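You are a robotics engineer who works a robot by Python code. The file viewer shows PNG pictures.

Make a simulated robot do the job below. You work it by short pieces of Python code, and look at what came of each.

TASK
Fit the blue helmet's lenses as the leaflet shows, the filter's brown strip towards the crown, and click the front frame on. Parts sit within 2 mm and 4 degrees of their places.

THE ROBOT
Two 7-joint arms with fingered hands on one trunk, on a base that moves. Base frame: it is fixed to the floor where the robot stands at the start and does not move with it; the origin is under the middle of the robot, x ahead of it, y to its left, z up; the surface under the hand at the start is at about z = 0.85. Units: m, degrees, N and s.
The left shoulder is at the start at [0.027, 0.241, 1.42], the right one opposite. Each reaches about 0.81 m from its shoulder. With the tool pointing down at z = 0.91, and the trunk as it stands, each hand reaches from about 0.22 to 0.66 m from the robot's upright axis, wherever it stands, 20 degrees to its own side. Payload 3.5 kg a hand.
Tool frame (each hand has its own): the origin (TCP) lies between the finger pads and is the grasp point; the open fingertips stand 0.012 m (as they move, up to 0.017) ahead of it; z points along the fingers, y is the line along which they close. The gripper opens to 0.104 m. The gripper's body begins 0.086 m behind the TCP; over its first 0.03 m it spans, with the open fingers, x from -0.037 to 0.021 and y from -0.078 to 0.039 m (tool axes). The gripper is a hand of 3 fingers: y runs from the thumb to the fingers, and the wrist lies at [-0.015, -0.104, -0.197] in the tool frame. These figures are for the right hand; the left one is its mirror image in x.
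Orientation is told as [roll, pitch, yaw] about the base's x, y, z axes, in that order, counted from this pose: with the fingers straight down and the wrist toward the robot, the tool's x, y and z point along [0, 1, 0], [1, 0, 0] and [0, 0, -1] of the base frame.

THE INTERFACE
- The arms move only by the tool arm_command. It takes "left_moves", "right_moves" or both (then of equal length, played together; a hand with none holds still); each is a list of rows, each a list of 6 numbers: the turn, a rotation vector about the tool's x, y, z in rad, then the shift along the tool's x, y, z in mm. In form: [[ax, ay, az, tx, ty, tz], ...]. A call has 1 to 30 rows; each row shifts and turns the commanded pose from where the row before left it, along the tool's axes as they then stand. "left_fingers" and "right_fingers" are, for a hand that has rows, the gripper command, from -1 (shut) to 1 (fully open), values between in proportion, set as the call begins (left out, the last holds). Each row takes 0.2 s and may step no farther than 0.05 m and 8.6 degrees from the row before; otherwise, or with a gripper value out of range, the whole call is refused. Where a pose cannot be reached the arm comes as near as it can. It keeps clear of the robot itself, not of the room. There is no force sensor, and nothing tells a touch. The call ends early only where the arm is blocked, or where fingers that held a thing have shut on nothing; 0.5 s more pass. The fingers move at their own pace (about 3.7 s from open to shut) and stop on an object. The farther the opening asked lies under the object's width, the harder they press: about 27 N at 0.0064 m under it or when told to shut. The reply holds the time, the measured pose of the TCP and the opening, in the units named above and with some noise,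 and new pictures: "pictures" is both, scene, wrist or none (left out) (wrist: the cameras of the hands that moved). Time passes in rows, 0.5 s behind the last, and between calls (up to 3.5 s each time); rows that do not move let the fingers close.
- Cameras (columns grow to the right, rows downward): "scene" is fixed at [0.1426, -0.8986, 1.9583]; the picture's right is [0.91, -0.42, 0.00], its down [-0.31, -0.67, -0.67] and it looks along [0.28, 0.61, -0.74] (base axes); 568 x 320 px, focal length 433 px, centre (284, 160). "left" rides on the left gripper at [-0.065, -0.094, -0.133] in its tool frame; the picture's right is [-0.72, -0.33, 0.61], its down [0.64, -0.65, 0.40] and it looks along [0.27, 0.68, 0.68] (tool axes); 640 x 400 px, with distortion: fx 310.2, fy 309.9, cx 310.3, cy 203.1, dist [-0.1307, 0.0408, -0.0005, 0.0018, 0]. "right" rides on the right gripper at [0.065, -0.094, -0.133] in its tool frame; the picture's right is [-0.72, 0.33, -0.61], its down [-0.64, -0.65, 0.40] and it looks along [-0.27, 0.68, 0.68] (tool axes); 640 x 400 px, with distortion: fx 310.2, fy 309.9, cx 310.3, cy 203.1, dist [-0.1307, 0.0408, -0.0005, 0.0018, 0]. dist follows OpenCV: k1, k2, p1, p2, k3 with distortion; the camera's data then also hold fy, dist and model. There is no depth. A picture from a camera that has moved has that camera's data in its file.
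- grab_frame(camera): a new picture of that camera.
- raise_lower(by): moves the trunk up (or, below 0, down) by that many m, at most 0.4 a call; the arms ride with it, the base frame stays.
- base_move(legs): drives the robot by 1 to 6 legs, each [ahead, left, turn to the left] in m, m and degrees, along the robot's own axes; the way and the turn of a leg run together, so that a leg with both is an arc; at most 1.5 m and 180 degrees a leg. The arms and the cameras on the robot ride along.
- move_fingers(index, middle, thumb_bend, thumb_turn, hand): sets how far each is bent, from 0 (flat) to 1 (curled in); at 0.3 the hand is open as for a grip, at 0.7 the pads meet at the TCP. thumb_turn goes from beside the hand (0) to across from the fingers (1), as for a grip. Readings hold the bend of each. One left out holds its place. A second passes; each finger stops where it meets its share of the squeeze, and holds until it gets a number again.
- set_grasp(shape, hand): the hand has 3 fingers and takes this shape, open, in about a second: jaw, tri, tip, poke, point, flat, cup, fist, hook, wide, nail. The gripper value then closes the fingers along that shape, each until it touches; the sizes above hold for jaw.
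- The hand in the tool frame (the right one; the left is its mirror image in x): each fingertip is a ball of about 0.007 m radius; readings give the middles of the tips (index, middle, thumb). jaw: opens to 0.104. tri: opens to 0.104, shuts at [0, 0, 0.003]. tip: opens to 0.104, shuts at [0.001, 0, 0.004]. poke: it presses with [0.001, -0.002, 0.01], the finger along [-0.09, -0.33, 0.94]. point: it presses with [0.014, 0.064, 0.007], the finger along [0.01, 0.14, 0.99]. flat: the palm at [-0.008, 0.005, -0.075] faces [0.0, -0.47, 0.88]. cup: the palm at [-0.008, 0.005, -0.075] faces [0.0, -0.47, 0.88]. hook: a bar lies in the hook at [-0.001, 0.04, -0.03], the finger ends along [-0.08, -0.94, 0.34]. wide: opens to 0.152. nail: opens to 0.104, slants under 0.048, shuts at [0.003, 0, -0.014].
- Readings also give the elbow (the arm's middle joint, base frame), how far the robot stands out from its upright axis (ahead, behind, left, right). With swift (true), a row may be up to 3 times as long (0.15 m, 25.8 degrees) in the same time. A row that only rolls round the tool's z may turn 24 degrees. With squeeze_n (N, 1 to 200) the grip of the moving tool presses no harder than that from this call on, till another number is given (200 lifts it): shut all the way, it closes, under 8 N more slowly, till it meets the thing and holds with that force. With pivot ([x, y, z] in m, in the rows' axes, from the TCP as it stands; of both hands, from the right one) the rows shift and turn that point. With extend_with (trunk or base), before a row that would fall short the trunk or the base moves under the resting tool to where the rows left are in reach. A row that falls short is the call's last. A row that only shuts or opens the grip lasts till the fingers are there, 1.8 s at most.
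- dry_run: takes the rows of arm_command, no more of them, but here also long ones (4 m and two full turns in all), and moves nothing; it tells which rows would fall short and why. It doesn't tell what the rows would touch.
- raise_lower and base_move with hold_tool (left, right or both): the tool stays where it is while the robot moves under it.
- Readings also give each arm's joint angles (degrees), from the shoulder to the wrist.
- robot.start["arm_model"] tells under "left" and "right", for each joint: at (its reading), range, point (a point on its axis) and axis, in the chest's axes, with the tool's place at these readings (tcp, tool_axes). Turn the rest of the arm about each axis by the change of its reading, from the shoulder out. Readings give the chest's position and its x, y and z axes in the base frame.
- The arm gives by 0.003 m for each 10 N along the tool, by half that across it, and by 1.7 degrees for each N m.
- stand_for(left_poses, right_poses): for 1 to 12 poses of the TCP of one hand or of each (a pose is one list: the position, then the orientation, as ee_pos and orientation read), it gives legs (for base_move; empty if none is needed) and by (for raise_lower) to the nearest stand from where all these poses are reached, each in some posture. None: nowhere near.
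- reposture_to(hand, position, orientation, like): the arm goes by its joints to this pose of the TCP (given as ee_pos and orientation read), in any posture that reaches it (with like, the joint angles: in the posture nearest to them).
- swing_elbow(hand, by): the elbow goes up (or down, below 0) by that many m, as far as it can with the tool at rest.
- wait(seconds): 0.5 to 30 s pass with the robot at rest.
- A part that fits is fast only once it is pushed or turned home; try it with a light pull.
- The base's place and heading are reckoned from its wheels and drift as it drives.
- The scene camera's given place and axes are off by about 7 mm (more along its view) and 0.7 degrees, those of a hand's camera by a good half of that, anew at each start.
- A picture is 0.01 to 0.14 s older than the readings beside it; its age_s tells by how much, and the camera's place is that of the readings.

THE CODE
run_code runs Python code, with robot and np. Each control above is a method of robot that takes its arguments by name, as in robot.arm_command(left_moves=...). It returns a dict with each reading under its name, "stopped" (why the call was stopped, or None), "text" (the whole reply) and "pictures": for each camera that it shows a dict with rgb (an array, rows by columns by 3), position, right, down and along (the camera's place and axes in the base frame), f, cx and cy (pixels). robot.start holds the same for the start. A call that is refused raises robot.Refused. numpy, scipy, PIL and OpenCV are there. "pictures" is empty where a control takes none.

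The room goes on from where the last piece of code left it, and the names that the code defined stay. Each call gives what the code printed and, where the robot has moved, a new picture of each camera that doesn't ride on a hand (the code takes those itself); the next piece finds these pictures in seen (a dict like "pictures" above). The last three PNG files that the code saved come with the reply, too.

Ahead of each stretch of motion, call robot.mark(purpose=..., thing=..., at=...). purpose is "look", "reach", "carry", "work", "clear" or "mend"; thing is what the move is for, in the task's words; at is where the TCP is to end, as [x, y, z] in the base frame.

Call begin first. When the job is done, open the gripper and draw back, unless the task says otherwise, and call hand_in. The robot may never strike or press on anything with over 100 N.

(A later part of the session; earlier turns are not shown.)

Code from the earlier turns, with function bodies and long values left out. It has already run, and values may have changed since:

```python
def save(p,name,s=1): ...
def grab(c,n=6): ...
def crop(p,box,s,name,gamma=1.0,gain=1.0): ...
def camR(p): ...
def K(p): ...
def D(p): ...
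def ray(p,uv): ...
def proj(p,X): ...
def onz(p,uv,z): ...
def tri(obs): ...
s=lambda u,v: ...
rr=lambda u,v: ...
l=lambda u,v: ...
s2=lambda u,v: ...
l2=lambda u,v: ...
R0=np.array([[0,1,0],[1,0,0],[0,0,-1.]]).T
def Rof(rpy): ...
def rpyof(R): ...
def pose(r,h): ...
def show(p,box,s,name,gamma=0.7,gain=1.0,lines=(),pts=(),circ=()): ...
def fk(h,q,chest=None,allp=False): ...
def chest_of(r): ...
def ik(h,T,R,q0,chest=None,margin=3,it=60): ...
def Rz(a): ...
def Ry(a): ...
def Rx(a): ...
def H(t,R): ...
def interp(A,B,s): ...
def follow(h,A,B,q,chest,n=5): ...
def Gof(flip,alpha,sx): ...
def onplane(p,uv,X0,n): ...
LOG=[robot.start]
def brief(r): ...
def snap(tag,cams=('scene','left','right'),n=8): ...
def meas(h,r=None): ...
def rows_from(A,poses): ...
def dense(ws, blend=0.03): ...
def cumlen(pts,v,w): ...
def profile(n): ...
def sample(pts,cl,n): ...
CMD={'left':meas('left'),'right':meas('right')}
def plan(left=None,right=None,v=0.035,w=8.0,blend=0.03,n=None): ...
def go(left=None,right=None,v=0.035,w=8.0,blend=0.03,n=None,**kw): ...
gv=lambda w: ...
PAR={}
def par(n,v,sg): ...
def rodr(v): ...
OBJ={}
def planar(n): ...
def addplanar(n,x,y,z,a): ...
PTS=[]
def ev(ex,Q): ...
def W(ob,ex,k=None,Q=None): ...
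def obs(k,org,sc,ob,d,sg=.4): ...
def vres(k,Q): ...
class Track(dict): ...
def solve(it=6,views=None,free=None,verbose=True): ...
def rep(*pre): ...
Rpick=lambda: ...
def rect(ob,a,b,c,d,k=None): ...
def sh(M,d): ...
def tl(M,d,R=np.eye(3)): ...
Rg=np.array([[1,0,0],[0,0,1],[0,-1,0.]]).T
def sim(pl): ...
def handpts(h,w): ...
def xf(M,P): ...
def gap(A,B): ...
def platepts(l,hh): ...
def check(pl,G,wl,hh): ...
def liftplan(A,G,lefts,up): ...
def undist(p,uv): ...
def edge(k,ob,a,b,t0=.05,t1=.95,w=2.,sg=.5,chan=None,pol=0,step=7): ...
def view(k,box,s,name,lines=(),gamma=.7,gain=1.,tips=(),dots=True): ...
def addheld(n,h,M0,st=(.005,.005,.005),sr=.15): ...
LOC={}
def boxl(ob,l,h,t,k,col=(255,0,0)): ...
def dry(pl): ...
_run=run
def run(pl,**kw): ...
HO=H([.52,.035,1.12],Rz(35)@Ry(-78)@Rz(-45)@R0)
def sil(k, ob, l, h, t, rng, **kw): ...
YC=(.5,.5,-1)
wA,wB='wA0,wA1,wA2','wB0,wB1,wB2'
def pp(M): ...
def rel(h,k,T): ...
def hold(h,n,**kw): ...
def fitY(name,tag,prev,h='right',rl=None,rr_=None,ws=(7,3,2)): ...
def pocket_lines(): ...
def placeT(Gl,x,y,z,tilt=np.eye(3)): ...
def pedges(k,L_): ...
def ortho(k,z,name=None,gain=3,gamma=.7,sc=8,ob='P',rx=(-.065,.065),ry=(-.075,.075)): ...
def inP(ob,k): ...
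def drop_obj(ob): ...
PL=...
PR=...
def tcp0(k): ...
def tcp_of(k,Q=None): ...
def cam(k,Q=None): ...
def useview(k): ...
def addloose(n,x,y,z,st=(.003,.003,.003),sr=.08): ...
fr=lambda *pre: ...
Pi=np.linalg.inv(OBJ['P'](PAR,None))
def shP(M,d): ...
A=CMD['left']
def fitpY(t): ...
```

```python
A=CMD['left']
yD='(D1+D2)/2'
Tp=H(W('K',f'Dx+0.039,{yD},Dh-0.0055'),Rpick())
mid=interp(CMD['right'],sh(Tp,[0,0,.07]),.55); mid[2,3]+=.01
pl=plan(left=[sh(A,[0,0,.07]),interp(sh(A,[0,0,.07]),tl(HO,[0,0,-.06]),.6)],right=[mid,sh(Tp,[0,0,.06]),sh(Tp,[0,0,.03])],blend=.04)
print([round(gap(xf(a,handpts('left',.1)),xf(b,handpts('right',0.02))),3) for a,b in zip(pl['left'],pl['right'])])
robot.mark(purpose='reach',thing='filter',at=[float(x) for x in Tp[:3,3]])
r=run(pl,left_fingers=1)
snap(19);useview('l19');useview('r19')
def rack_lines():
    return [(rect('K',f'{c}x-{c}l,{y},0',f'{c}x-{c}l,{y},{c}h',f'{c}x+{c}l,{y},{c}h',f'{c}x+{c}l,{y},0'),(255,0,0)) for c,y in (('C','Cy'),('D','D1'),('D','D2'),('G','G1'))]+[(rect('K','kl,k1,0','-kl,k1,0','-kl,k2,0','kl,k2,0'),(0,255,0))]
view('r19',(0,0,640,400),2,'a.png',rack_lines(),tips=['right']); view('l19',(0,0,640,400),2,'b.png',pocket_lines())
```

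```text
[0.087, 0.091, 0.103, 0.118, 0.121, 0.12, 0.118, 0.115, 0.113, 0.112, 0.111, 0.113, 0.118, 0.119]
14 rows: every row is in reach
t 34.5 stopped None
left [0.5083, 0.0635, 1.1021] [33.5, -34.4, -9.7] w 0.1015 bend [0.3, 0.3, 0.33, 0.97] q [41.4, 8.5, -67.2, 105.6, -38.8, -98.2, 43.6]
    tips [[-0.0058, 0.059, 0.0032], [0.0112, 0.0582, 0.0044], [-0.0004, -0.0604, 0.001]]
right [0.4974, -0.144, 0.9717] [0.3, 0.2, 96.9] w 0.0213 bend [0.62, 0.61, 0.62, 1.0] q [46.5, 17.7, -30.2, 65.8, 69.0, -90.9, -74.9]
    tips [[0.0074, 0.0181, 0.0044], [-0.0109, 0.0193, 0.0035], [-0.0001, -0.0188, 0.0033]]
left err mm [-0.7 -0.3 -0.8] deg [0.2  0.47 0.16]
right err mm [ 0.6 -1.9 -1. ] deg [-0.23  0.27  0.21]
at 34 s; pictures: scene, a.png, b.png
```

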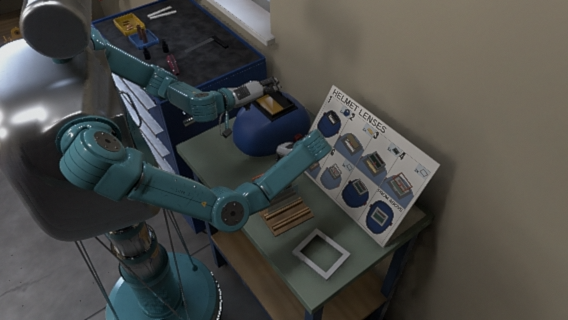

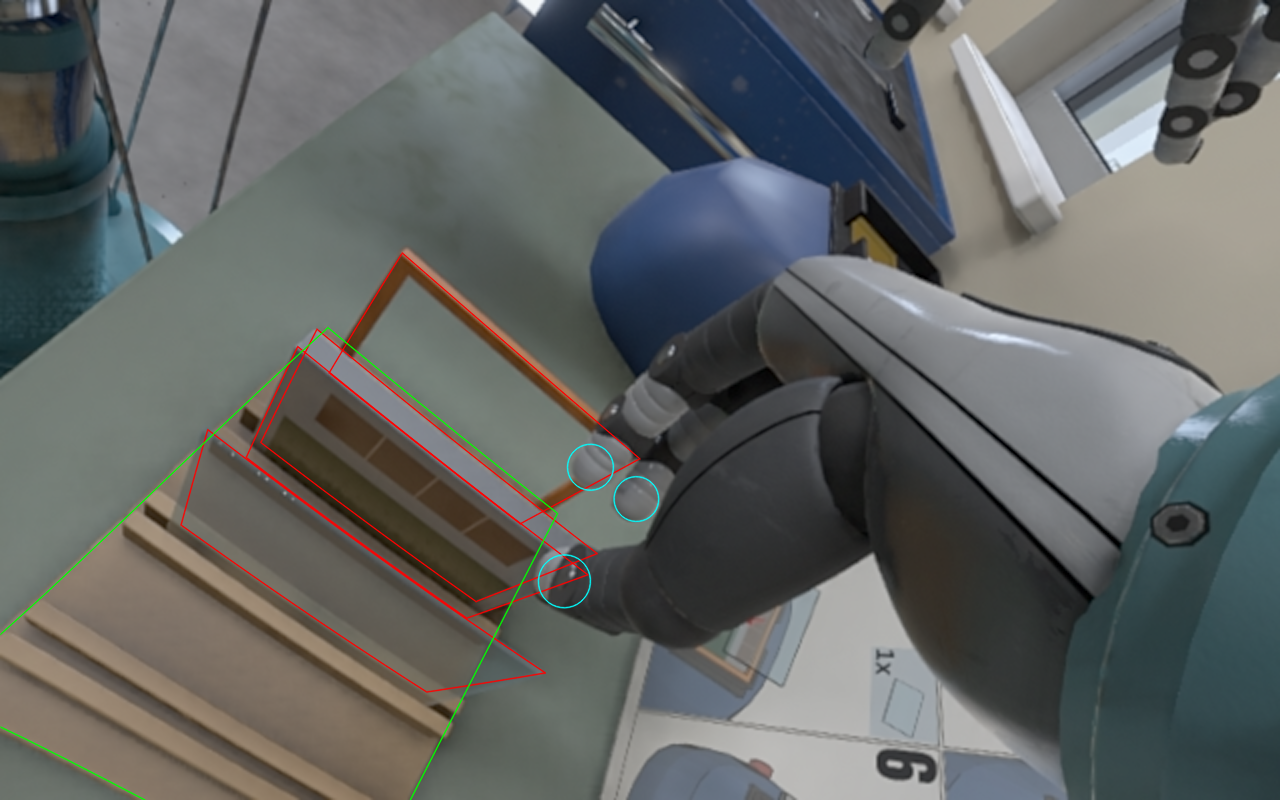

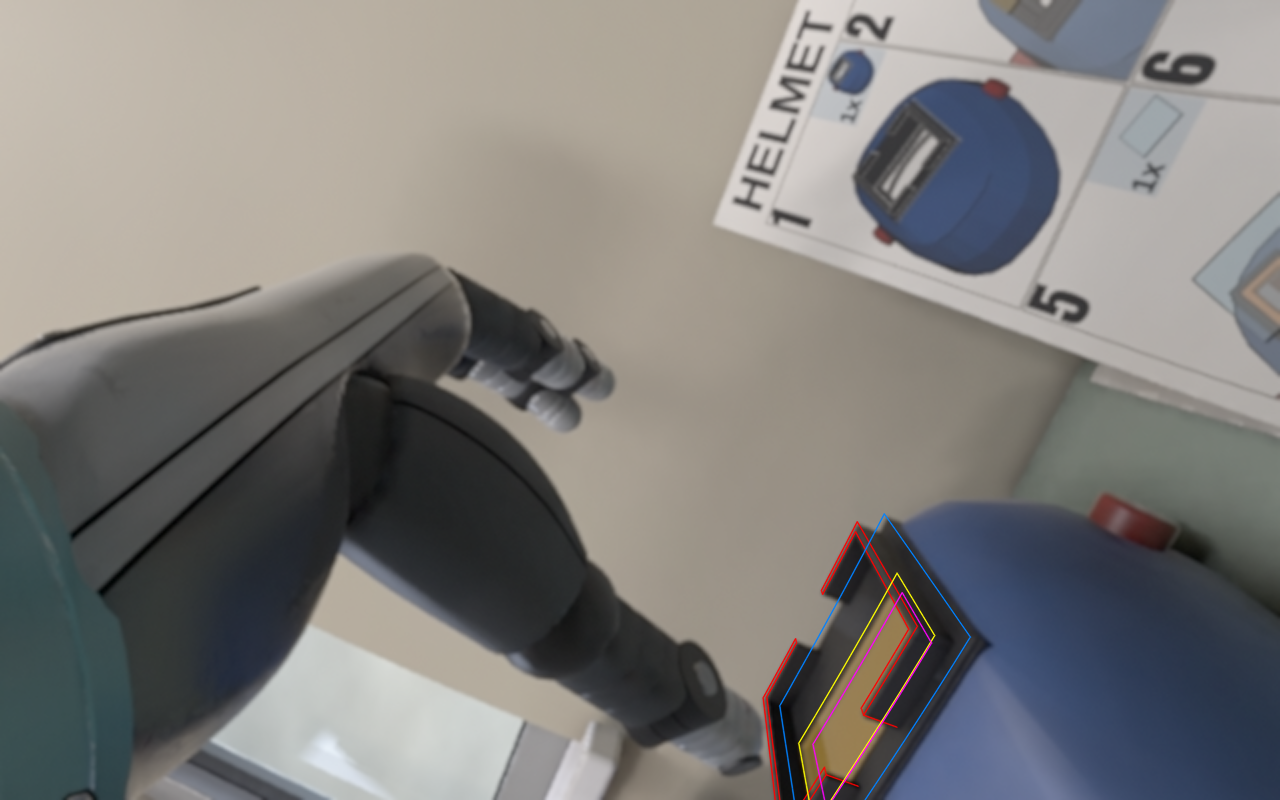

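```python
r=go(right=[rel('right','r19',Tp)],v=.014)
r=hold('right',1,right_fingers=-1,squeeze_n=22)
snap(20,('right',));useview('r20')
view('r20',(60,80,420,380),3,'a.png',rack_lines(),tips=['right'])
GD=H([-.039,.0395,0],Rg)
def liftplan(A,G,lefts,up):
    pre=[sh(A,[0,0,z]) for z in (.003,.009,.018)]
    keep=CMD['right']; CMD['right']=pre[-1]
    B=HO@G; mid=interp(sh(A,[0,0,up]),B,.85); mid[:3,3]=interp(sh(A,[0,0,up]),B,.62)[:3,3]+[.03,0,.01]
    pl=plan(right=[sh(A,[0,0,up]),mid,B],blend=0.035,v=.03); CMD['right']=keep
    pl['right']=pre+pl['right'][1:] if np.linalg.norm(pl['right'][1][:3,3]-pre[-1][:3,3])<.026 else pre+pl['right']
    n=len(pl['right']); pl.update(plan(left=lefts,n=n-4,blend=0.03)); pl['left']=pl['left']+[pl['left'][-1]]*4; return pl
pl=liftplan(CMD['right'],GD,[tl(HO,[0,0,-.045])],.135)
check(pl,GD,.104,.045); dry(pl)
rackpts=lambda ys:np.array([np.r_[W('K',f'{x},{y},0.09'),.002] for x in np.linspace(-.055,.055,12) for y in ys])
print([round(gap(xf(b@np.linalg.inv(GD),platepts(.055,.045)),rackpts(('Cy','G1'))),3) for b in pl['right']])
```

```text
4 rows: every row is in reach
t 35.5 stopped None
left [0.5081, 0.0638, 1.1018] [33.5, -34.4, -9.7] w 0.1015 bend [0.3, 0.3, 0.33, 0.97] q [41.4, 8.5, -67.2, 105.7, -38.7, -98.2, 43.6]
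    tips [[-0.0058, 0.059, 0.0032], [0.0112, 0.0582, 0.0044], [-0.0004, -0.0604, 0.001]]
right [0.4962, -0.1418, 0.9427] [-0.4, 0.0, 96.8] w 0.0213 bend [0.62, 0.61, 0.62, 1.0] q [44.8, 16.7, -30.7, 62.6, 68.1, -87.3, -78.5]
    tips [[0.0074, 0.0181, 0.0044], [-0.0109, 0.0193, 0.0035], [-0.0001, -0.0188, 0.0033]]
right err mm [-0.  -2.4 -1.7] deg [-0.18 -0.21  0.27]
t 37.1 stopped None
left [0.5083, 0.0638, 1.1018] [33.5, -34.4, -9.7] w 0.1015 bend [0.3, 0.3, 0.33, 0.97] q [41.4, 8.5, -67.2, 105.7, -38.7, -98.2, 43.6]
    tips [[-0.0058, 0.059, 0.0032], [0.0112, 0.0582, 0.0044], [-0.0004, -0.0604, 0.001]]
right [0.4963, -0.1417, 0.9425] [-0.4, 0.0, 96.8] w 0.0026 bend [0.69, 0.68, 0.69, 1.0] q [44.8, 16.7, -30.7, 62.6, 68.1, -87.3, -78.5]
    tips [[0.0082, 0.008, 0.0037], [-0.0111, 0.0091, 0.0035], [0.001, -0.009, 0.0034]]
right err mm [ 0.1 -2.3 -1.9] deg [-0.18 -0.21  0.27]
[[ 0.129  0.125  0.12   0.112  0.108  0.092  0.077  0.068  0.064  0.056  0.051  0.052  0.051  0.055  0.056  0.05   0.032  0.021  0.017]
 [ 0.172  0.164  0.153  0.133  0.113  0.095  0.084  0.071  0.059  0.05   0.029  0.009  0.002  0.003 -0.002  0.001  0.019  0.029  0.032]]
19 rows: every row is in reach
[0.037, 0.037, 0.037, 0.037, 0.037, 0.037, 0.048, 0.057, 0.056, 0.056, 0.059, 0.064, 0.072, 0.082, 0.095, 0.111, 0.131, 0.144, 0.149]
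at 37 s; pictures: scene, a.png
```

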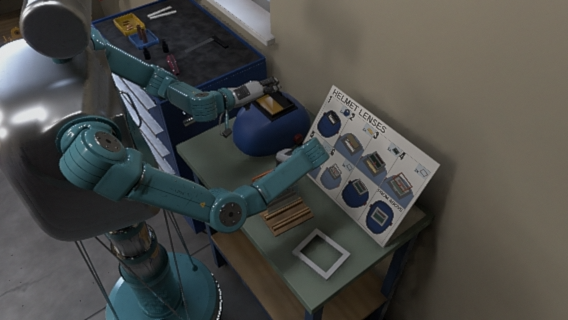

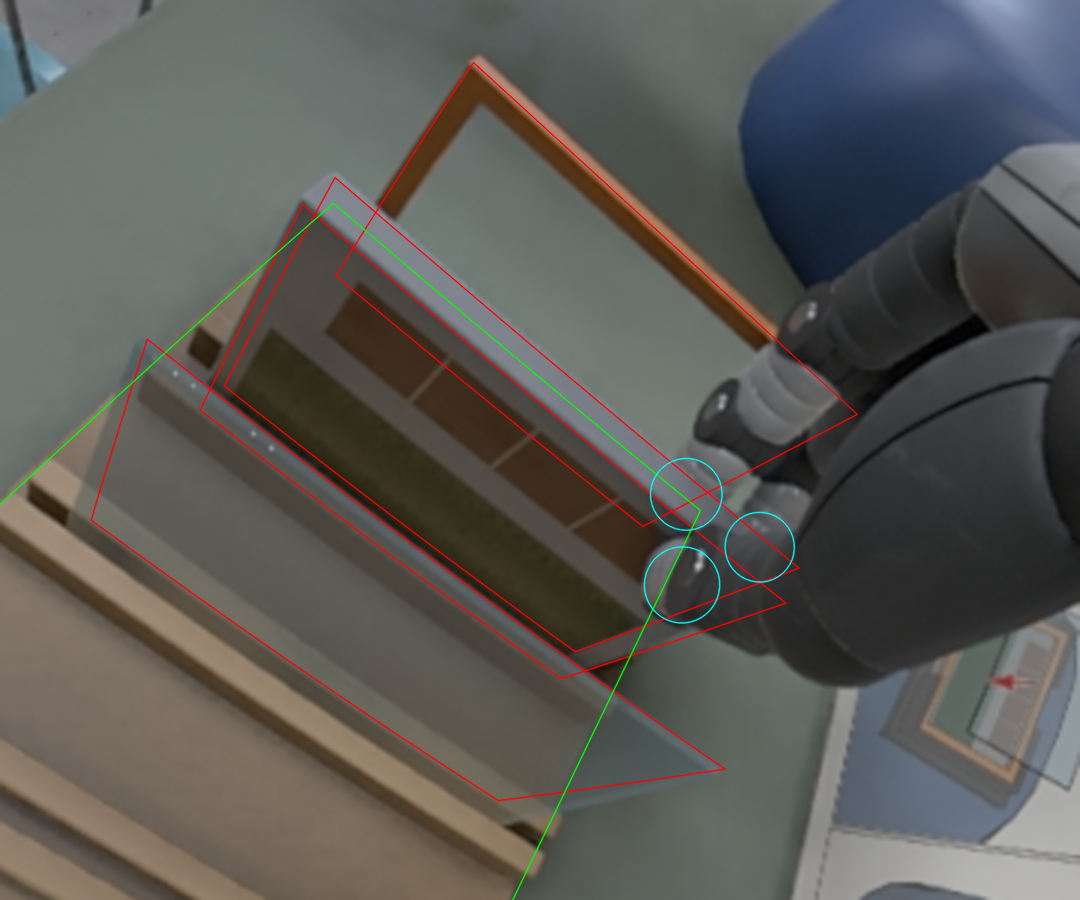

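```python
def leafgap(P):
    a,b=W('W',wA),W('W',wB); c=np.array([.672,-.42,.855]); n=np.cross(a-b,c-b); n/=np.linalg.norm(n)
    if n[0]>0:n=-n
    return float(((P[:,:3]-b)@n-P[:,3]).min())
def liftplan(A,G,lefts,up):
    pre=[sh(A,[0,0,z]) for z in (.003,.009,.018)]
    keep=CMD['right']; CMD['right']=pre[-1]
    B=HO@G; mid=interp(sh(A,[0,0,up]),tl(HO,[0,0,.02])@G,.97); mid[:3,3]=interp(sh(A,[0,0,up]),tl(HO,[0,0,.05])@G,.75)[:3,3]
    pl=plan(right=[sh(A,[0,0,up]),mid,B],blend=0.03,v=.03); CMD['right']=keep
    pl['right']=pre+pl['right'][1:] if np.linalg.norm(pl['right'][1][:3,3]-pre[-1][:3,3])<.026 else pre+pl['right']
    n=len(pl['right']); pl.update(plan(left=lefts,n=n-5,blend=0.03)); pl['left']=pl['left']+[tl(pl['left'][-1],[0,0,z]) for z in (0,.002,.008,.016,.02)]; return pl
pl=liftplan(CMD['right'],GD,[tl(HO,[0,0,-.055])],.135)
g=check(pl,GD,.104,.045); ok=dry(pl)
lg=min(min(leafgap(xf(b@np.linalg.inv(GD),platepts(.055,.045))),leafgap(xf(b,handpts('right',0)))) for b in pl['right']); print(lg)
assert ok and g[0]>.008 and g[1]>.015 and lg>.03
robot.mark(purpose='carry',thing='filter',at=[float(x) for x in (HO@GD)[:3,3]])
r=run(pl)
snap(21);useview('l21');useview('r21')
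addheld('hD21','right',np.linalg.inv(GD))
view('l21',(0,0,640,400),2,'a.png',boxl('hD21','Dl','Dh/2','Dt','r21'),tips=['right','left']); view('r21',(0,0,640,400),2,'b.png',boxl('hD21','Dl','Dh/2','Dt','r21'),tips=['right','left'])
```

```text
[[0.129 0.125 0.12  0.113 0.108 0.088 0.073 0.063 0.053 0.043 0.042 0.044 0.05  0.059 0.055 0.049 0.038 0.021 0.015]
 [0.172 0.164 0.152 0.132 0.111 0.093 0.082 0.069 0.058 0.041 0.021 0.016 0.022 0.009 0.005 0.028 0.039 0.028 0.023]]
19 rows: every row is in reach
0.08223186109648284
Traceback (most recent call last):
  File "code49", line 16, in <module>
    assert ok and g[0]>.008 and g[1]>.015 and lg>.03
           ^^^^^^^^^^^^^^^^^^^^^^^^^^^^^^^^^^^^^^^^^
AssertionError
at 37 s; pictures: scene
```

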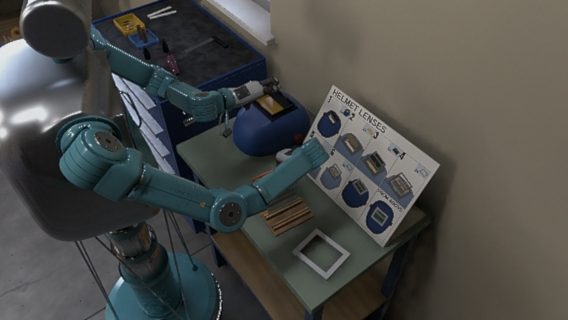

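```python
def liftplan(A,G,up,f=.5,dx=.05,nl=8):
    pre=[sh(A,[0,0,z]) for z in (.003,.009,.018)]
    keep=CMD['right']; CMD['right']=pre[-1]
    B=HO@G; mid=interp(sh(A,[0,0,up]),B,.9); mid[:3,3]=interp(sh(A,[0,0,up]),B,f)[:3,3]+[dx,0,0]
    pl=plan(right=[sh(A,[0,0,up]),mid,B],blend=0.03,v=.03); CMD['right']=keep
    pl['right']=pre+pl['right'][1:] if np.linalg.norm(pl['right'][1][:3,3]-pre[-1][:3,3])<.026 else pre+pl['right']
    n=len(pl['right']); pl.update(plan(left=[tl(HO,[0,0,-.055])],n=n-nl,blend=0.03)); pl['left']=pl['left']+[tl(pl['left'][-1],[0,0,z]) for z in [0]*(nl-4)+[.002,.008,.016,.02]]; return pl
def gaps(pl,G):
    g=np.array([(gap(xf(a,handpts('left',.104)),xf(b,handpts('right',0))),gap(xf(a,handpts('left',.104)),xf(b@np.linalg.inv(G),platepts(.055,.045))),min(leafgap(xf(b@np.linalg.inv(G),platepts(.055,.045))),leafgap(xf(b,handpts('right',0))))) for a,b in zip(pl['left'],pl['right'])]); return g.min(0)
best=None
for dx in (.035,.05,.065):
  for f in (.6,.45,.3):
    for nl in (4,8):
        pl=liftplan(CMD['right'],GD,.135,f,dx,nl); g=gaps(pl,GD); print(f,dx,nl,len(pl['right']),g)
        if best is None and g[1]>.021 and g[2]>.04: best=(f,dx,nl)
print(best); LP=best
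pl=liftplan(CMD['right'],GD,.135,*best)
robot.mark(purpose='carry',thing='filter',at=[float(x) for x in (HO@GD)[:3,3]])
r=run(pl)
snap(21);useview('l21');useview('r21')
addheld('hD21','right',np.linalg.inv(GD))
view('l21',(0,0,640,400),2,'a.png',boxl('hD21','Dl','Dh/2','Dt','r21'),tips=['right','left']); view('r21',(0,0,640,400),2,'b.png',boxl('hD21','Dl','Dh/2','Dt','r21'),tips=['right','left'])
```

```text
0.6 0.035 4 19 [0.0152 0.0015 0.0822]
0.6 0.035 8 19 [0.0152 0.0015 0.0822]
0.45 0.035 4 20 [ 0.0152 -0.0041  0.0822]
0.45 0.035 8 20 [ 0.0152 -0.0041  0.0822]
0.3 0.035 4 21 [ 0.0152 -0.0031  0.0822]
0.3 0.035 8 21 [ 0.0152 -0.0031  0.0822]
0.6 0.05 4 20 [ 0.0152 -0.0004  0.0822]
0.6 0.05 8 20 [ 0.0152 -0.0002  0.0822]
0.45 0.05 4 20 [0.0152 0.0055 0.0822]
0.45 0.05 8 20 [0.0152 0.0054 0.0822]
0.3 0.05 4 21 [0.0152 0.0054 0.0822]
0.3 0.05 8 21 [0.0152 0.0054 0.0822]
0.6 0.065 4 20 [0.0152 0.0057 0.0822]
0.6 0.065 8 20 [0.0152 0.0067 0.0822]
0.45 0.065 4 20 [0.0152 0.0099 0.0822]
0.45 0.065 8 20 [0.0152 0.01   0.0822]
0.3 0.065 4 21 [0.0152 0.0151 0.0822]
0.3 0.065 8 21 [0.0152 0.0151 0.0822]
None
Traceback (most recent call last):
  File "code50", line 18, in <module>
    pl=liftplan(CMD['right'],GD,.135,*best)
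TypeError: Value after * must be an iterable, not NoneType
at 37 s; pictures: none, as the robot has not moved
```

```python
def liftplan(A,G,up,f,dx,side):
    pre=[sh(A,[0,0,z]) for z in (.003,.009,.018)]
    keep=CMD['right']; CMD['right']=pre[-1]
    B=HO@G; mid=interp(sh(A,[0,0,up]),B,.75); mid[:3,3]=interp(sh(A,[0,0,up]),B,f)[:3,3]+[dx,0,0]
    pl=plan(right=[sh(A,[0,0,up]),mid,B],blend=0.03,v=.03); CMD['right']=keep
    pl['right']=pre+pl['right'][1:] if np.linalg.norm(pl['right'][1][:3,3]-pre[-1][:3,3])<.026 else pre+pl['right']
    pl['right']+= [B]*2
    n=len(pl['right']); Wt=tl(HO,[side,-side*.5,-.055]); pl.update(plan(left=[Wt],n=n-6,blend=0.03)); pl['left']=pl['left']+[interp(Wt,tl(HO,[0,0,-.033]),s_) for s_ in profile(6)[0]]; return pl
best=None
for side in (.02,.035,.05):
  for f,dx in ((.6,.035),(.5,.05),(.4,.065)):
        pl=liftplan(CMD['right'],GD,.135,f,dx,side); g=gaps(pl,GD); print(f,dx,side,len(pl['right']),g)
        if best is None and g[1]>.02 and g[2]>.04: best=(f,dx,side)
print(best); LP=best
pl=liftplan(CMD['right'],GD,.135,*best)
robot.mark(purpose='carry',thing='filter',at=[float(x) for x in (HO@GD)[:3,3]])
r=run(pl)
snap(21);useview('l21');useview('r21')
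addheld('hD21','right',np.linalg.inv(GD))
view('l21',(0,0,640,400),2,'a.png',boxl('hD21','Dl','Dh/2','Dt','r21'),tips=['right','left']); view('r21',(0,0,640,400),2,'b.png',boxl('hD21','Dl','Dh/2','Dt','r21'),tips=['right','left'])
```

```text
0.6 0.035 0.02 21 [0.0151 0.0021 0.0822]
0.5 0.05 0.02 21 [0.0151 0.012  0.0822]
0.4 0.065 0.02 21 [0.0151 0.0192 0.0822]
0.6 0.035 0.035 21 [0.0151 0.0145 0.0822]
0.5 0.05 0.035 21 [0.0151 0.0175 0.0822]
0.4 0.065 0.035 21 [0.0151 0.0209 0.0822]
0.6 0.035 0.05 21 [0.0151 0.0197 0.0822]
0.5 0.05 0.05 21 [0.0151 0.0209 0.0822]
0.4 0.065 0.05 21 [0.0151 0.0209 0.0822]
(0.4, 0.065, 0.035)
21 rows: every row is in reach
t 41.7 stopped None
left [0.495, 0.0161, 1.1252] [73.3, -43.6, -43.3] w 0.1015 bend [0.3, 0.3, 0.33, 0.97] q [43.3, 6.1, -84.4, 95.5, -63.5, -93.3, 40.1]
    tips [[-0.0058, 0.059, 0.0032], [0.0112, 0.0582, 0.0044], [-0.0004, -0.0604, 0.001]]
right [0.5518, -0.0114, 1.1189] [45.0, 12.4, 35.0] w 0.0021 bend [0.69, 0.7, 0.69, 1.0] q [62.5, 2.5, -22.3, 50.3, 64.8, -87.1, 6.7]
    tips [[0.0052, 0.0091, 0.0036], [-0.0108, 0.0059, 0.0024], [0.0019, -0.0096, 0.0029]]
right err mm [-0.1 -1.  -1.4] deg [-0.23  0.33  0.  ]
left err mm [ 1.4 -0.4 -1.7] deg [ 0.13  0.1  -0.02]
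at 42 s; pictures: scene, a.png, b.png
```

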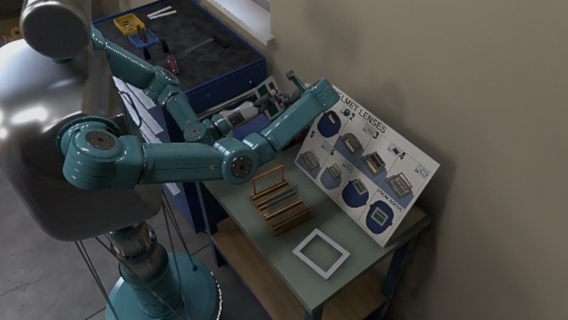

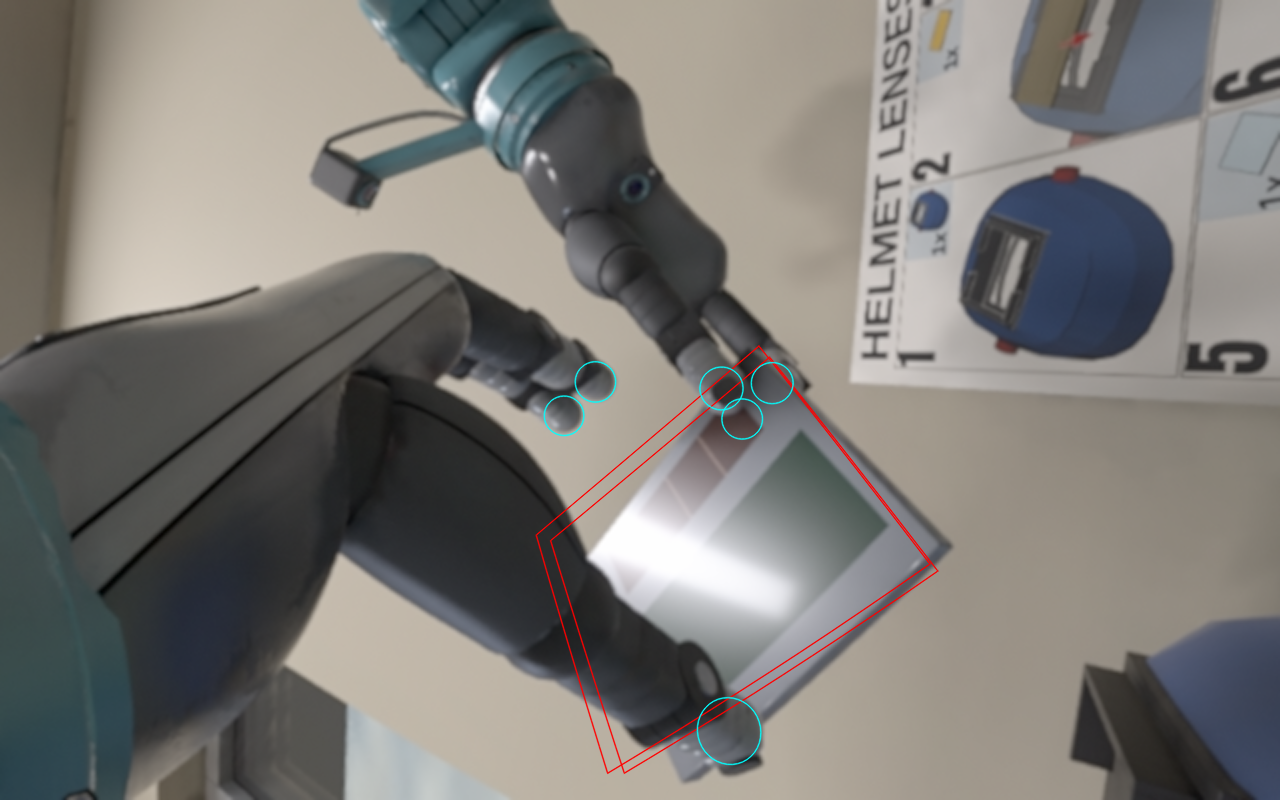

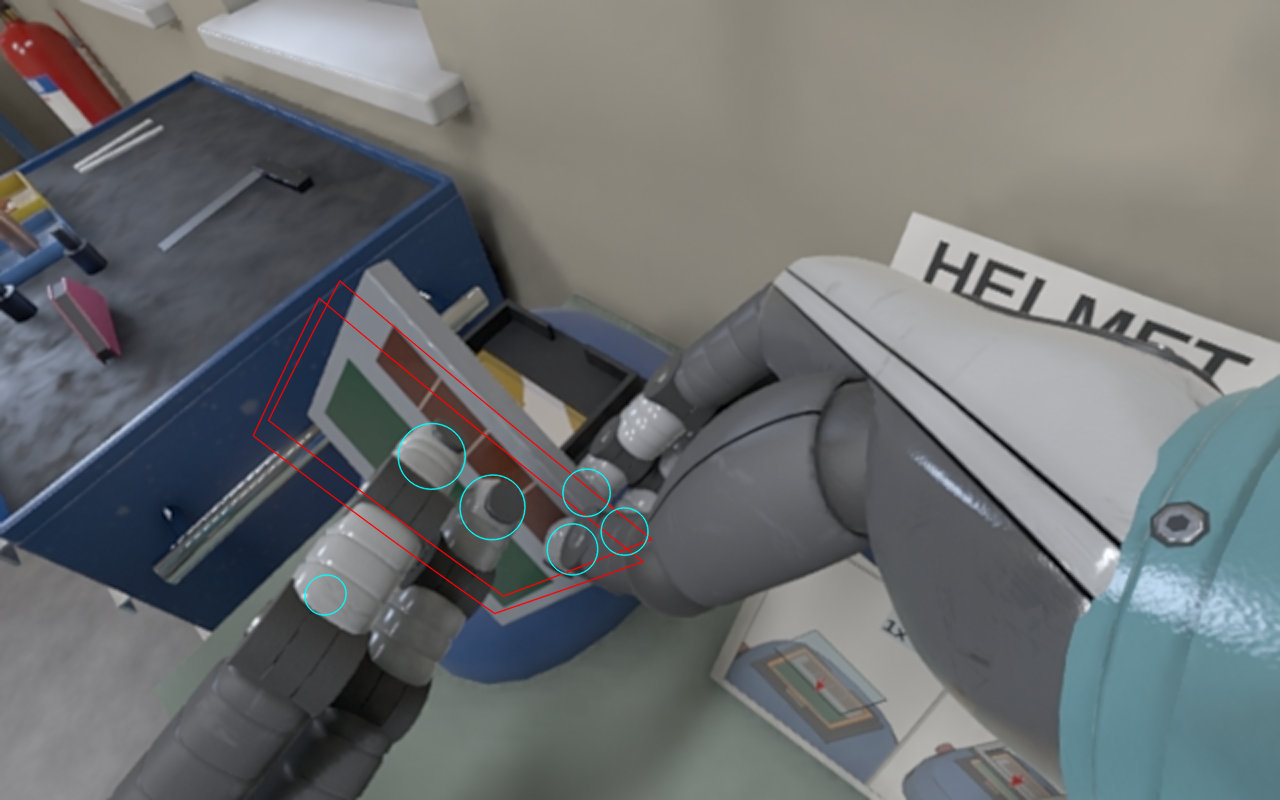

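```python
addheld('hD21','right',np.linalg.inv(GD),st=(.015,.015,.015),sr=.3)
for n,v in dict(gx=.048,g0=-.033,g1=.01,sx=.04,s0=.02,s1=.038).items(): par(n,v,.005)
obs('l21',(0,0),2,'hD21',{'-Dl,-Dh/2,0':(954,546),'Dl,-Dh/2,-Dt':(683,783),'-gx,g1,-Dt':(801,428),'-gx,g0,-Dt':(889,525)},1.5)
obs('r21',(0,0),2,'hD21',{'Dl,Dh/2,-Dt':(364,270),'Dl,Dh/2,Dt':(388,259),'Dl,-Dh/2,-Dt':(307,414),'-Dl,-Dh/2,-Dt':(502,625),'gx,g1,-Dt':(350,357),'gx,g0,-Dt':(323,414),'-gx,g0,-Dt':(505,610),'sx,s1,-Dt':(392,326),'sx,s0,-Dt':(376,359)},1.5)
fr2=fr('hD21','v_','gx','g0','g1','sx','s0','s1')
solve(8,views=['l21','r21'],free=fr2)
for w_ in (3,2):
    sil('l21','hD21','Dl','Dh/2','Dt',{'-y':[(.03,.7)],'-x':[(.05,.7)],'+y':[(.45,.8)],'+x':[(.02,.12)]},w=w_)
    sil('r21','hD21','Dl','Dh/2','Dt',{'+y':[(.6,.78),(.87,.98),(.3,.38)],'-y':[(.73,.97)],'+x':[(.05,.95)],'-x':[(.03,.5)]},w=w_)
    edge('l21','hD21','-gx,g0,-Dt','-gx,g1,-Dt',w=w_);edge('l21','hD21','-gx,g0,-Dt','gx,g0,-Dt',.03,.4,w=w_);edge('l21','hD21','-gx,g1,-Dt','gx,g1,-Dt',.03,.35,w=w_)
    edge('r21','hD21','gx,g0,-Dt','gx,g1,-Dt',w=w_);edge('r21','hD21','-gx,g0,-Dt','gx,g0,-Dt',.72,.97,w=w_);edge('r21','hD21','-gx,g1,-Dt','gx,g1,-Dt',.72,.97,w=w_);edge('r21','hD21','-sx,s1,-Dt','sx,s1,-Dt',.1,.97,w=w_);edge('r21','hD21','sx,s0,-Dt','sx,s1,-Dt',w=w_);edge('r21','hD21','-gx,g0,-Dt','-gx,g1,-Dt',w=w_)
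    PTS[:]=[x for x in PTS if not(x[1]=='hD21' and 'Dl' in x[2])]
    solve(5,views=['l21','r21'],free=fr2)
rep('hD21','v_l21','v_r21','gx','g0','g1','sx','s0','s1')
Mo=OBJ['hD21'](PAR,'r21'); X=np.linalg.inv(tcp_of('l21'))@Mo; print(pp(X))
print('right tips in filter frame',[(np.linalg.inv(LOC['hD21']())@np.r_[x,1])[:3] for x in LOG[-1]['right_fingertips']])
view('l21',(260,160,490,400),4,'a.png',boxl('hD21','Dl','Dh/2','Dt','r21'),tips=['right','left']); view('r21',(130,110,360,330),4,'b.png',boxl('hD21','Dl','Dh/2','Dt','r21'),tips=['right','left'])
```

```text
{'l21': 0.57, 'r21': 0.38}
{'l21': 0.32, 'r21': 0.55}
{'l21': 0.33, 'r21': 0.39}
v_r21=-0.7±0.4  v_l21=-0.0±0.5  v_l210=-0.3±0.5  v_l211=-0.0±0.5  v_l212=0.4±0.4  v_l213=0.2±1.2  v_l214=-0.1±1.2  v_l215=0.1±1.2  v_r210=0.3±0.5  v_r211=0.0±0.5  v_r212=-0.4±0.4  v_r213=-0.2±1.2  v_r214=0.0±1.2  v_r215=-0.1±1.2  hD21_0=-3.2±0.1  hD21_1=-2.6±0.3  hD21_2=9.4±0.2  hD21_3=-8.2±2.3  hD21_4=-238.5±3.0  hD21_5=-83.5±2.1  gx=48.4±0.1  g0=-32.7±0.1  g1=7.1±0.2  sx=39.5±0.2  s0=18.5±1.5  s1=36.9±0.2
[-4.7 -4.3 40.9] mm [ -0.18 -13.89  -5.  ] deg
right tips in filter frame [array([-0.0328,  0.0358,  0.0076]), array([-0.0492,  0.0357,  0.0083]), array([-0.0405,  0.0362, -0.0098])]
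at 42 s; pictures: a.png, b.png
```

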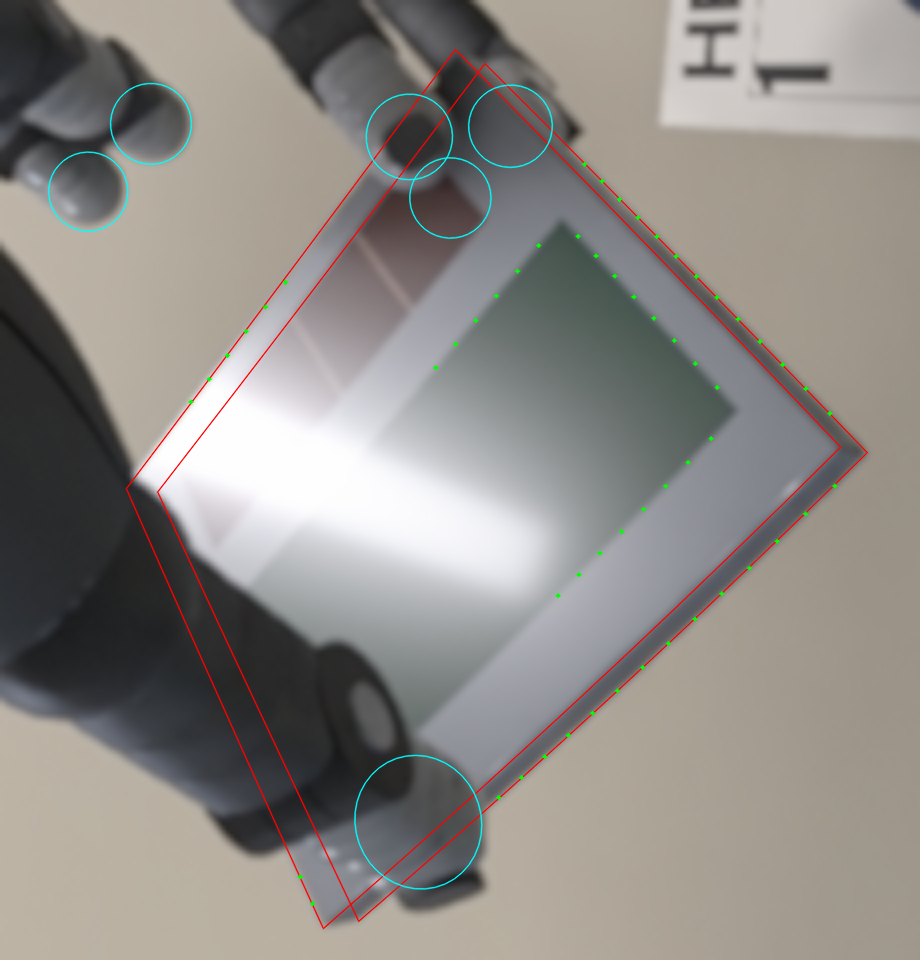

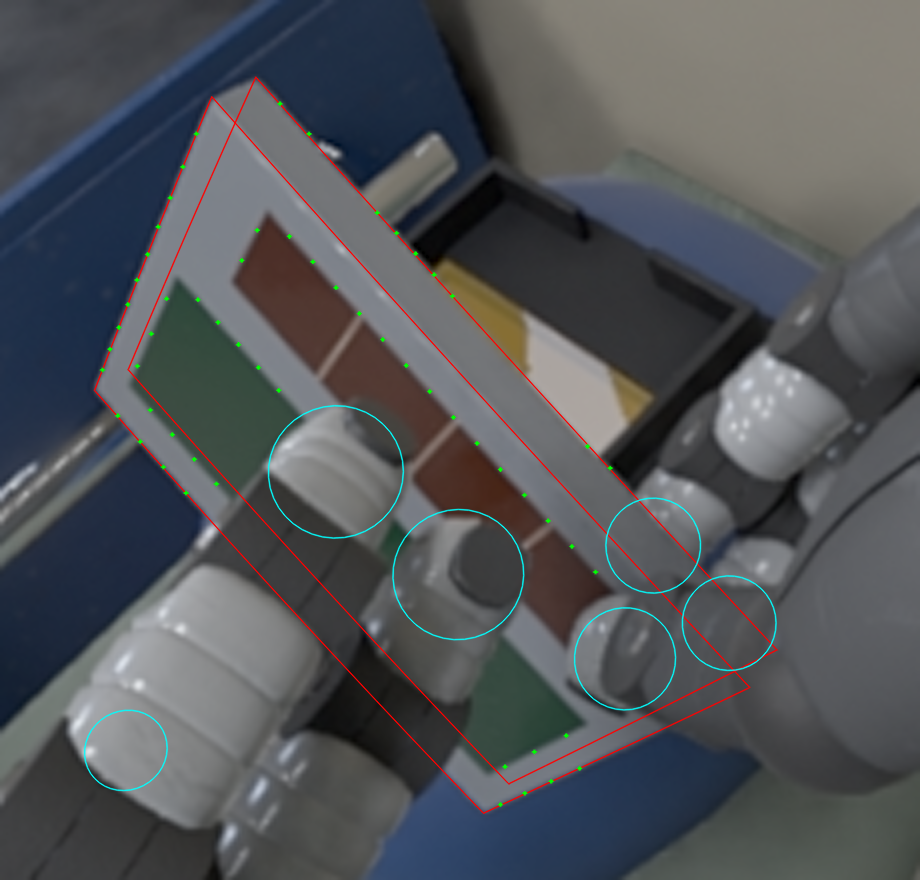

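```python
T=Mo@np.linalg.inv(H([.002,-.0003,.0035],Rx(0.8)))
pl=plan(left=[rel('left','l21',tl(T,[0,0,-.018])),rel('left','l21',T)],v=.012,w=6,blend=.004)
print([round(gap(xf(a,handpts('left',.104)),xf(CMD['right'],handpts('right',0))),3) for a in pl['left']])
robot.mark(purpose='reach',thing='filter',at=[float(x) for x in T[:3,3]])
r=run(pl)
snap(22,('left','right'));useview('l22');useview('r22')
def Dedges(k,n,w_,rl=None):
    if k[0]=='l':
        sil(k,n,'Dl','Dh/2','Dt',rl or {'-y':[(.03,.4)],'-x':[(.05,.65)],'+y':[(.3,.36)]},w=w_)
        edge(k,n,'-gx,g0,-Dt','-gx,g1,-Dt',w=w_);edge(k,n,'-gx,g0,-Dt','gx,g0,-Dt',.03,.42,w=w_);edge(k,n,'-gx,g1,-Dt','gx,g1,-Dt',.03,.7,w=w_);edge(k,n,'-sx,s1,-Dt','sx,s1,-Dt',.25,.8,w=w_)
    else:
        sil(k,n,'Dl','Dh/2','Dt',rl or {'+y':[(.87,.98)],'-y':[(.85,.97)],'+x':[(.05,.95)]},w=w_)
        edge(k,n,'gx,g0,-Dt','gx,g1,-Dt',w=w_);edge(k,n,'-gx,g1,-Dt','gx,g1,-Dt',.85,.97,w=w_)
def fitD(name,tag,prev,h,ws=(4,2),cams='lr'):
    addheld(name,h,prev,st=(.01,.01,.01),sr=.3); ks=[c+str(tag) for c in cams]
    for w_ in ws:
        for k in ks: Dedges(k,name,w_)
        solve(5,views=ks,free=fr(name+'_','v_'),verbose=w_==ws[-1])
fitD('hD22',22,LOC['hD21'](),'right')
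Mo=OBJ['hD22'](PAR,'r22'); X=np.linalg.inv(tcp_of('l22'))@Mo; print(pp(X)); rep('hD22')
print('left tips in filter frame',[(np.linalg.inv(X)@np.r_[x,1])[:3] for x in LOG[-1]['left_fingertips']])
view('l22',(220,120,490,400),4,'a.png',boxl('hD22','Dl','Dh/2','Dt','r22'),tips=['right','left']); view('r22',(130,110,360,330),4,'b.png',boxl('hD22','Dl','Dh/2','Dt','r22'),tips=['right','left'])
```

```text
[0.015, 0.016, 0.018, 0.02, 0.015, 0.014]
6 rows: every row is in reach
t 43.2 stopped None
left [0.5238, 0.0354, 1.1113] [57.9, -48.7, -41.4] w 0.1015 bend [0.3, 0.3, 0.33, 0.97] q [43.9, 15.2, -81.2, 101.1, -56.5, -82.4, 54.0]
    tips [[-0.0058, 0.059, 0.0032], [0.0112, 0.0582, 0.0044], [-0.0004, -0.0604, 0.001]]
right [0.5518, -0.0115, 1.1188] [45.0, 12.3, 35.0] w 0.0019 bend [0.69, 0.7, 0.7, 1.0] q [62.5, 2.5, -22.3, 50.3, 64.8, -87.1, 6.6]
    tips [[0.0052, 0.0091, 0.0036], [-0.0128, 0.0069, 0.0027], [0.0014, -0.0083, 0.0029]]
left err mm [ 1.   0.1 -1.2] deg [-0.06  0.18 -0.07]
{'l22': 0.66, 'r22': 0.93}
[ 1.4 -0.2  2.4] mm [-0.46  3.45  0.56] deg
hD22_0=0.3±0.3  hD22_1=0.9±0.6  hD22_2=0.3±0.5  hD22_3=-19.6±3.8  hD22_4=55.8±5.7  hD22_5=7.2±2.9
left tips in filter frame [array([-0.0067,  0.0592,  0.0009]), array([0.0102, 0.0583, 0.0031]), array([-0.0023, -0.0602, -0.002 ])]
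at 43 s; pictures: scene, a.png, b.png
```

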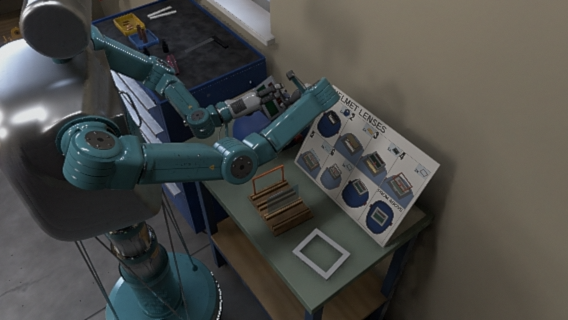

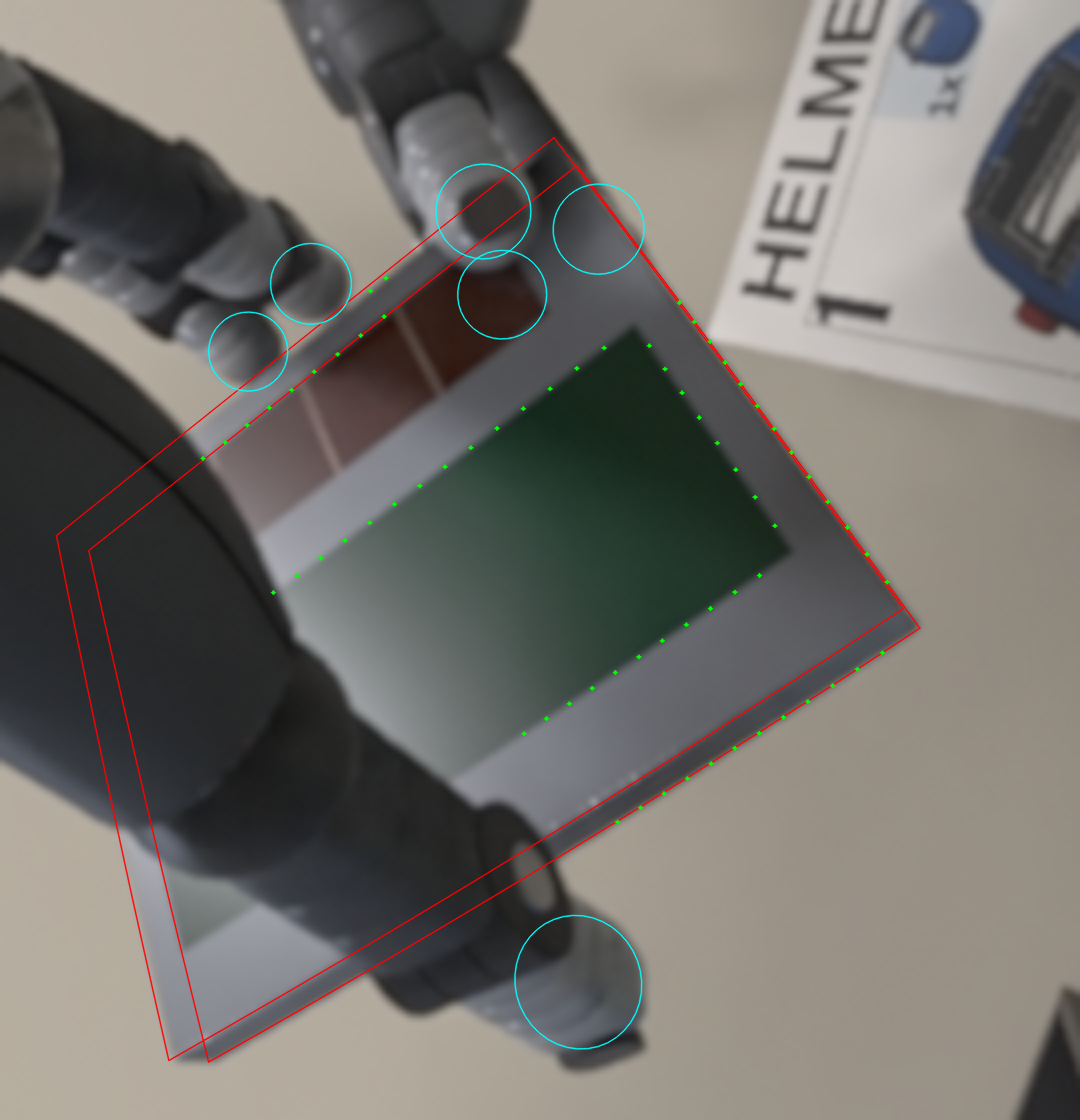

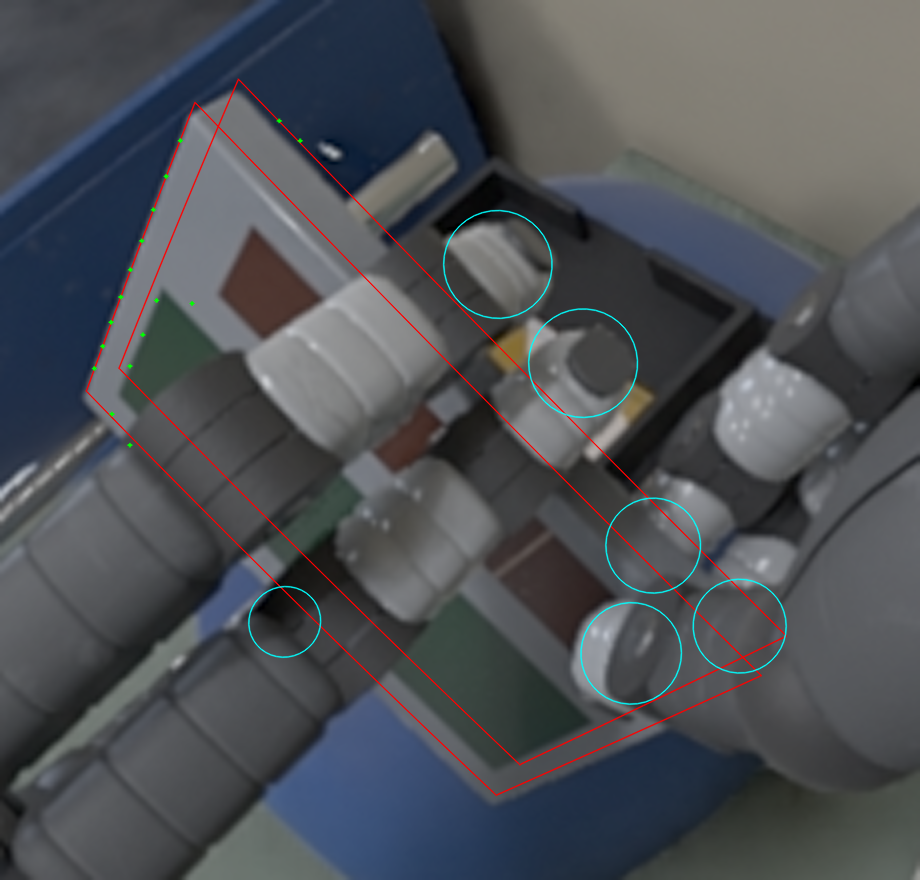

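```python
def Dedges(k,n,w_,rl=None):
    if k[0]=='l':
        sil(k,n,'Dl','Dh/2','Dt',rl or {'-y':[(.03,.4),(.78,.97)],'-x':[(.05,.65)],'+y':[(.3,.36)],'+x':[(.02,.3)]},w=w_)
        edge(k,n,'-gx,g0,-Dt','-gx,g1,-Dt',w=w_);edge(k,n,'-gx,g0,-Dt','gx,g0,-Dt',.03,.42,w=w_);edge(k,n,'-gx,g1,-Dt','gx,g1,-Dt',.03,.65,w=w_);edge(k,n,'-sx,s1,-Dt','sx,s1,-Dt',.25,.75,w=w_)
    else:
        sil(k,n,'Dl','Dh/2','Dt',rl or {'+y':[(.85,.98)],'-y':[(.9,.98),(.02,.2)],'+x':[(.05,.95)],'-x':[(.03,.5)]},w=w_)
        edge(k,n,'gx,g0,-Dt','gx,g1,-Dt',w=w_);edge(k,n,'-gx,g1,-Dt','gx,g1,-Dt',.87,.98,w=w_);edge(k,n,'-gx,g0,-Dt','-gx,g1,-Dt',w=min(w_,3))
drop_obj('hD22'); fitD('hD22',22,LOC['hD22'](),'right',ws=(5,4,2))
Mo=OBJ['hD22'](PAR,'r22'); X=np.linalg.inv(tcp_of('l22'))@Mo; print(pp(X)); rep('hD22','v_l22','v_r22')
print('left tips in filter frame',[(np.linalg.inv(X)@np.r_[x,1])[:3] for x in LOG[-1]['left_fingertips']])
view('l22',(220,120,490,400),4,'a.png',boxl('hD22','Dl','Dh/2','Dt','r22'),tips=['right','left']); view('r22',(130,110,360,330),4,'b.png',boxl('hD22','Dl','Dh/2','Dt','r22'),tips=['right','left'])
```

```text
{'l22': 0.66, 'r22': 0.35}
[ 1.4 -0.3  2.4] mm [-0.48  3.01  0.5 ] deg
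v_r22=0.4±0.4  v_l22=-0.1±0.5  v_l220=0.0±0.4  v_l221=-0.2±0.4  v_l222=0.5±0.4  v_l223=0.1±1.2  v_l224=0.4±1.2  v_l225=0.1±1.2  v_r220=-0.0±0.4  v_r221=0.2±0.4  v_r222=-0.5±0.4  v_r223=-0.2±1.2  v_r224=-0.5±1.2  v_r225=-0.2±1.2  hD22_0=-0.7±0.1  hD22_1=-0.6±0.3  hD22_2=-1.6±0.2  hD22_3=0.1±2.3  hD22_4=-7.4±2.4  hD22_5=-1.0±2.0
left tips in filter frame [array([-0.0067,  0.0594,  0.0009]), array([0.0102, 0.0584, 0.003 ]), array([-0.0022, -0.0601, -0.002 ])]
at 43 s; pictures: a.png, b.png
```

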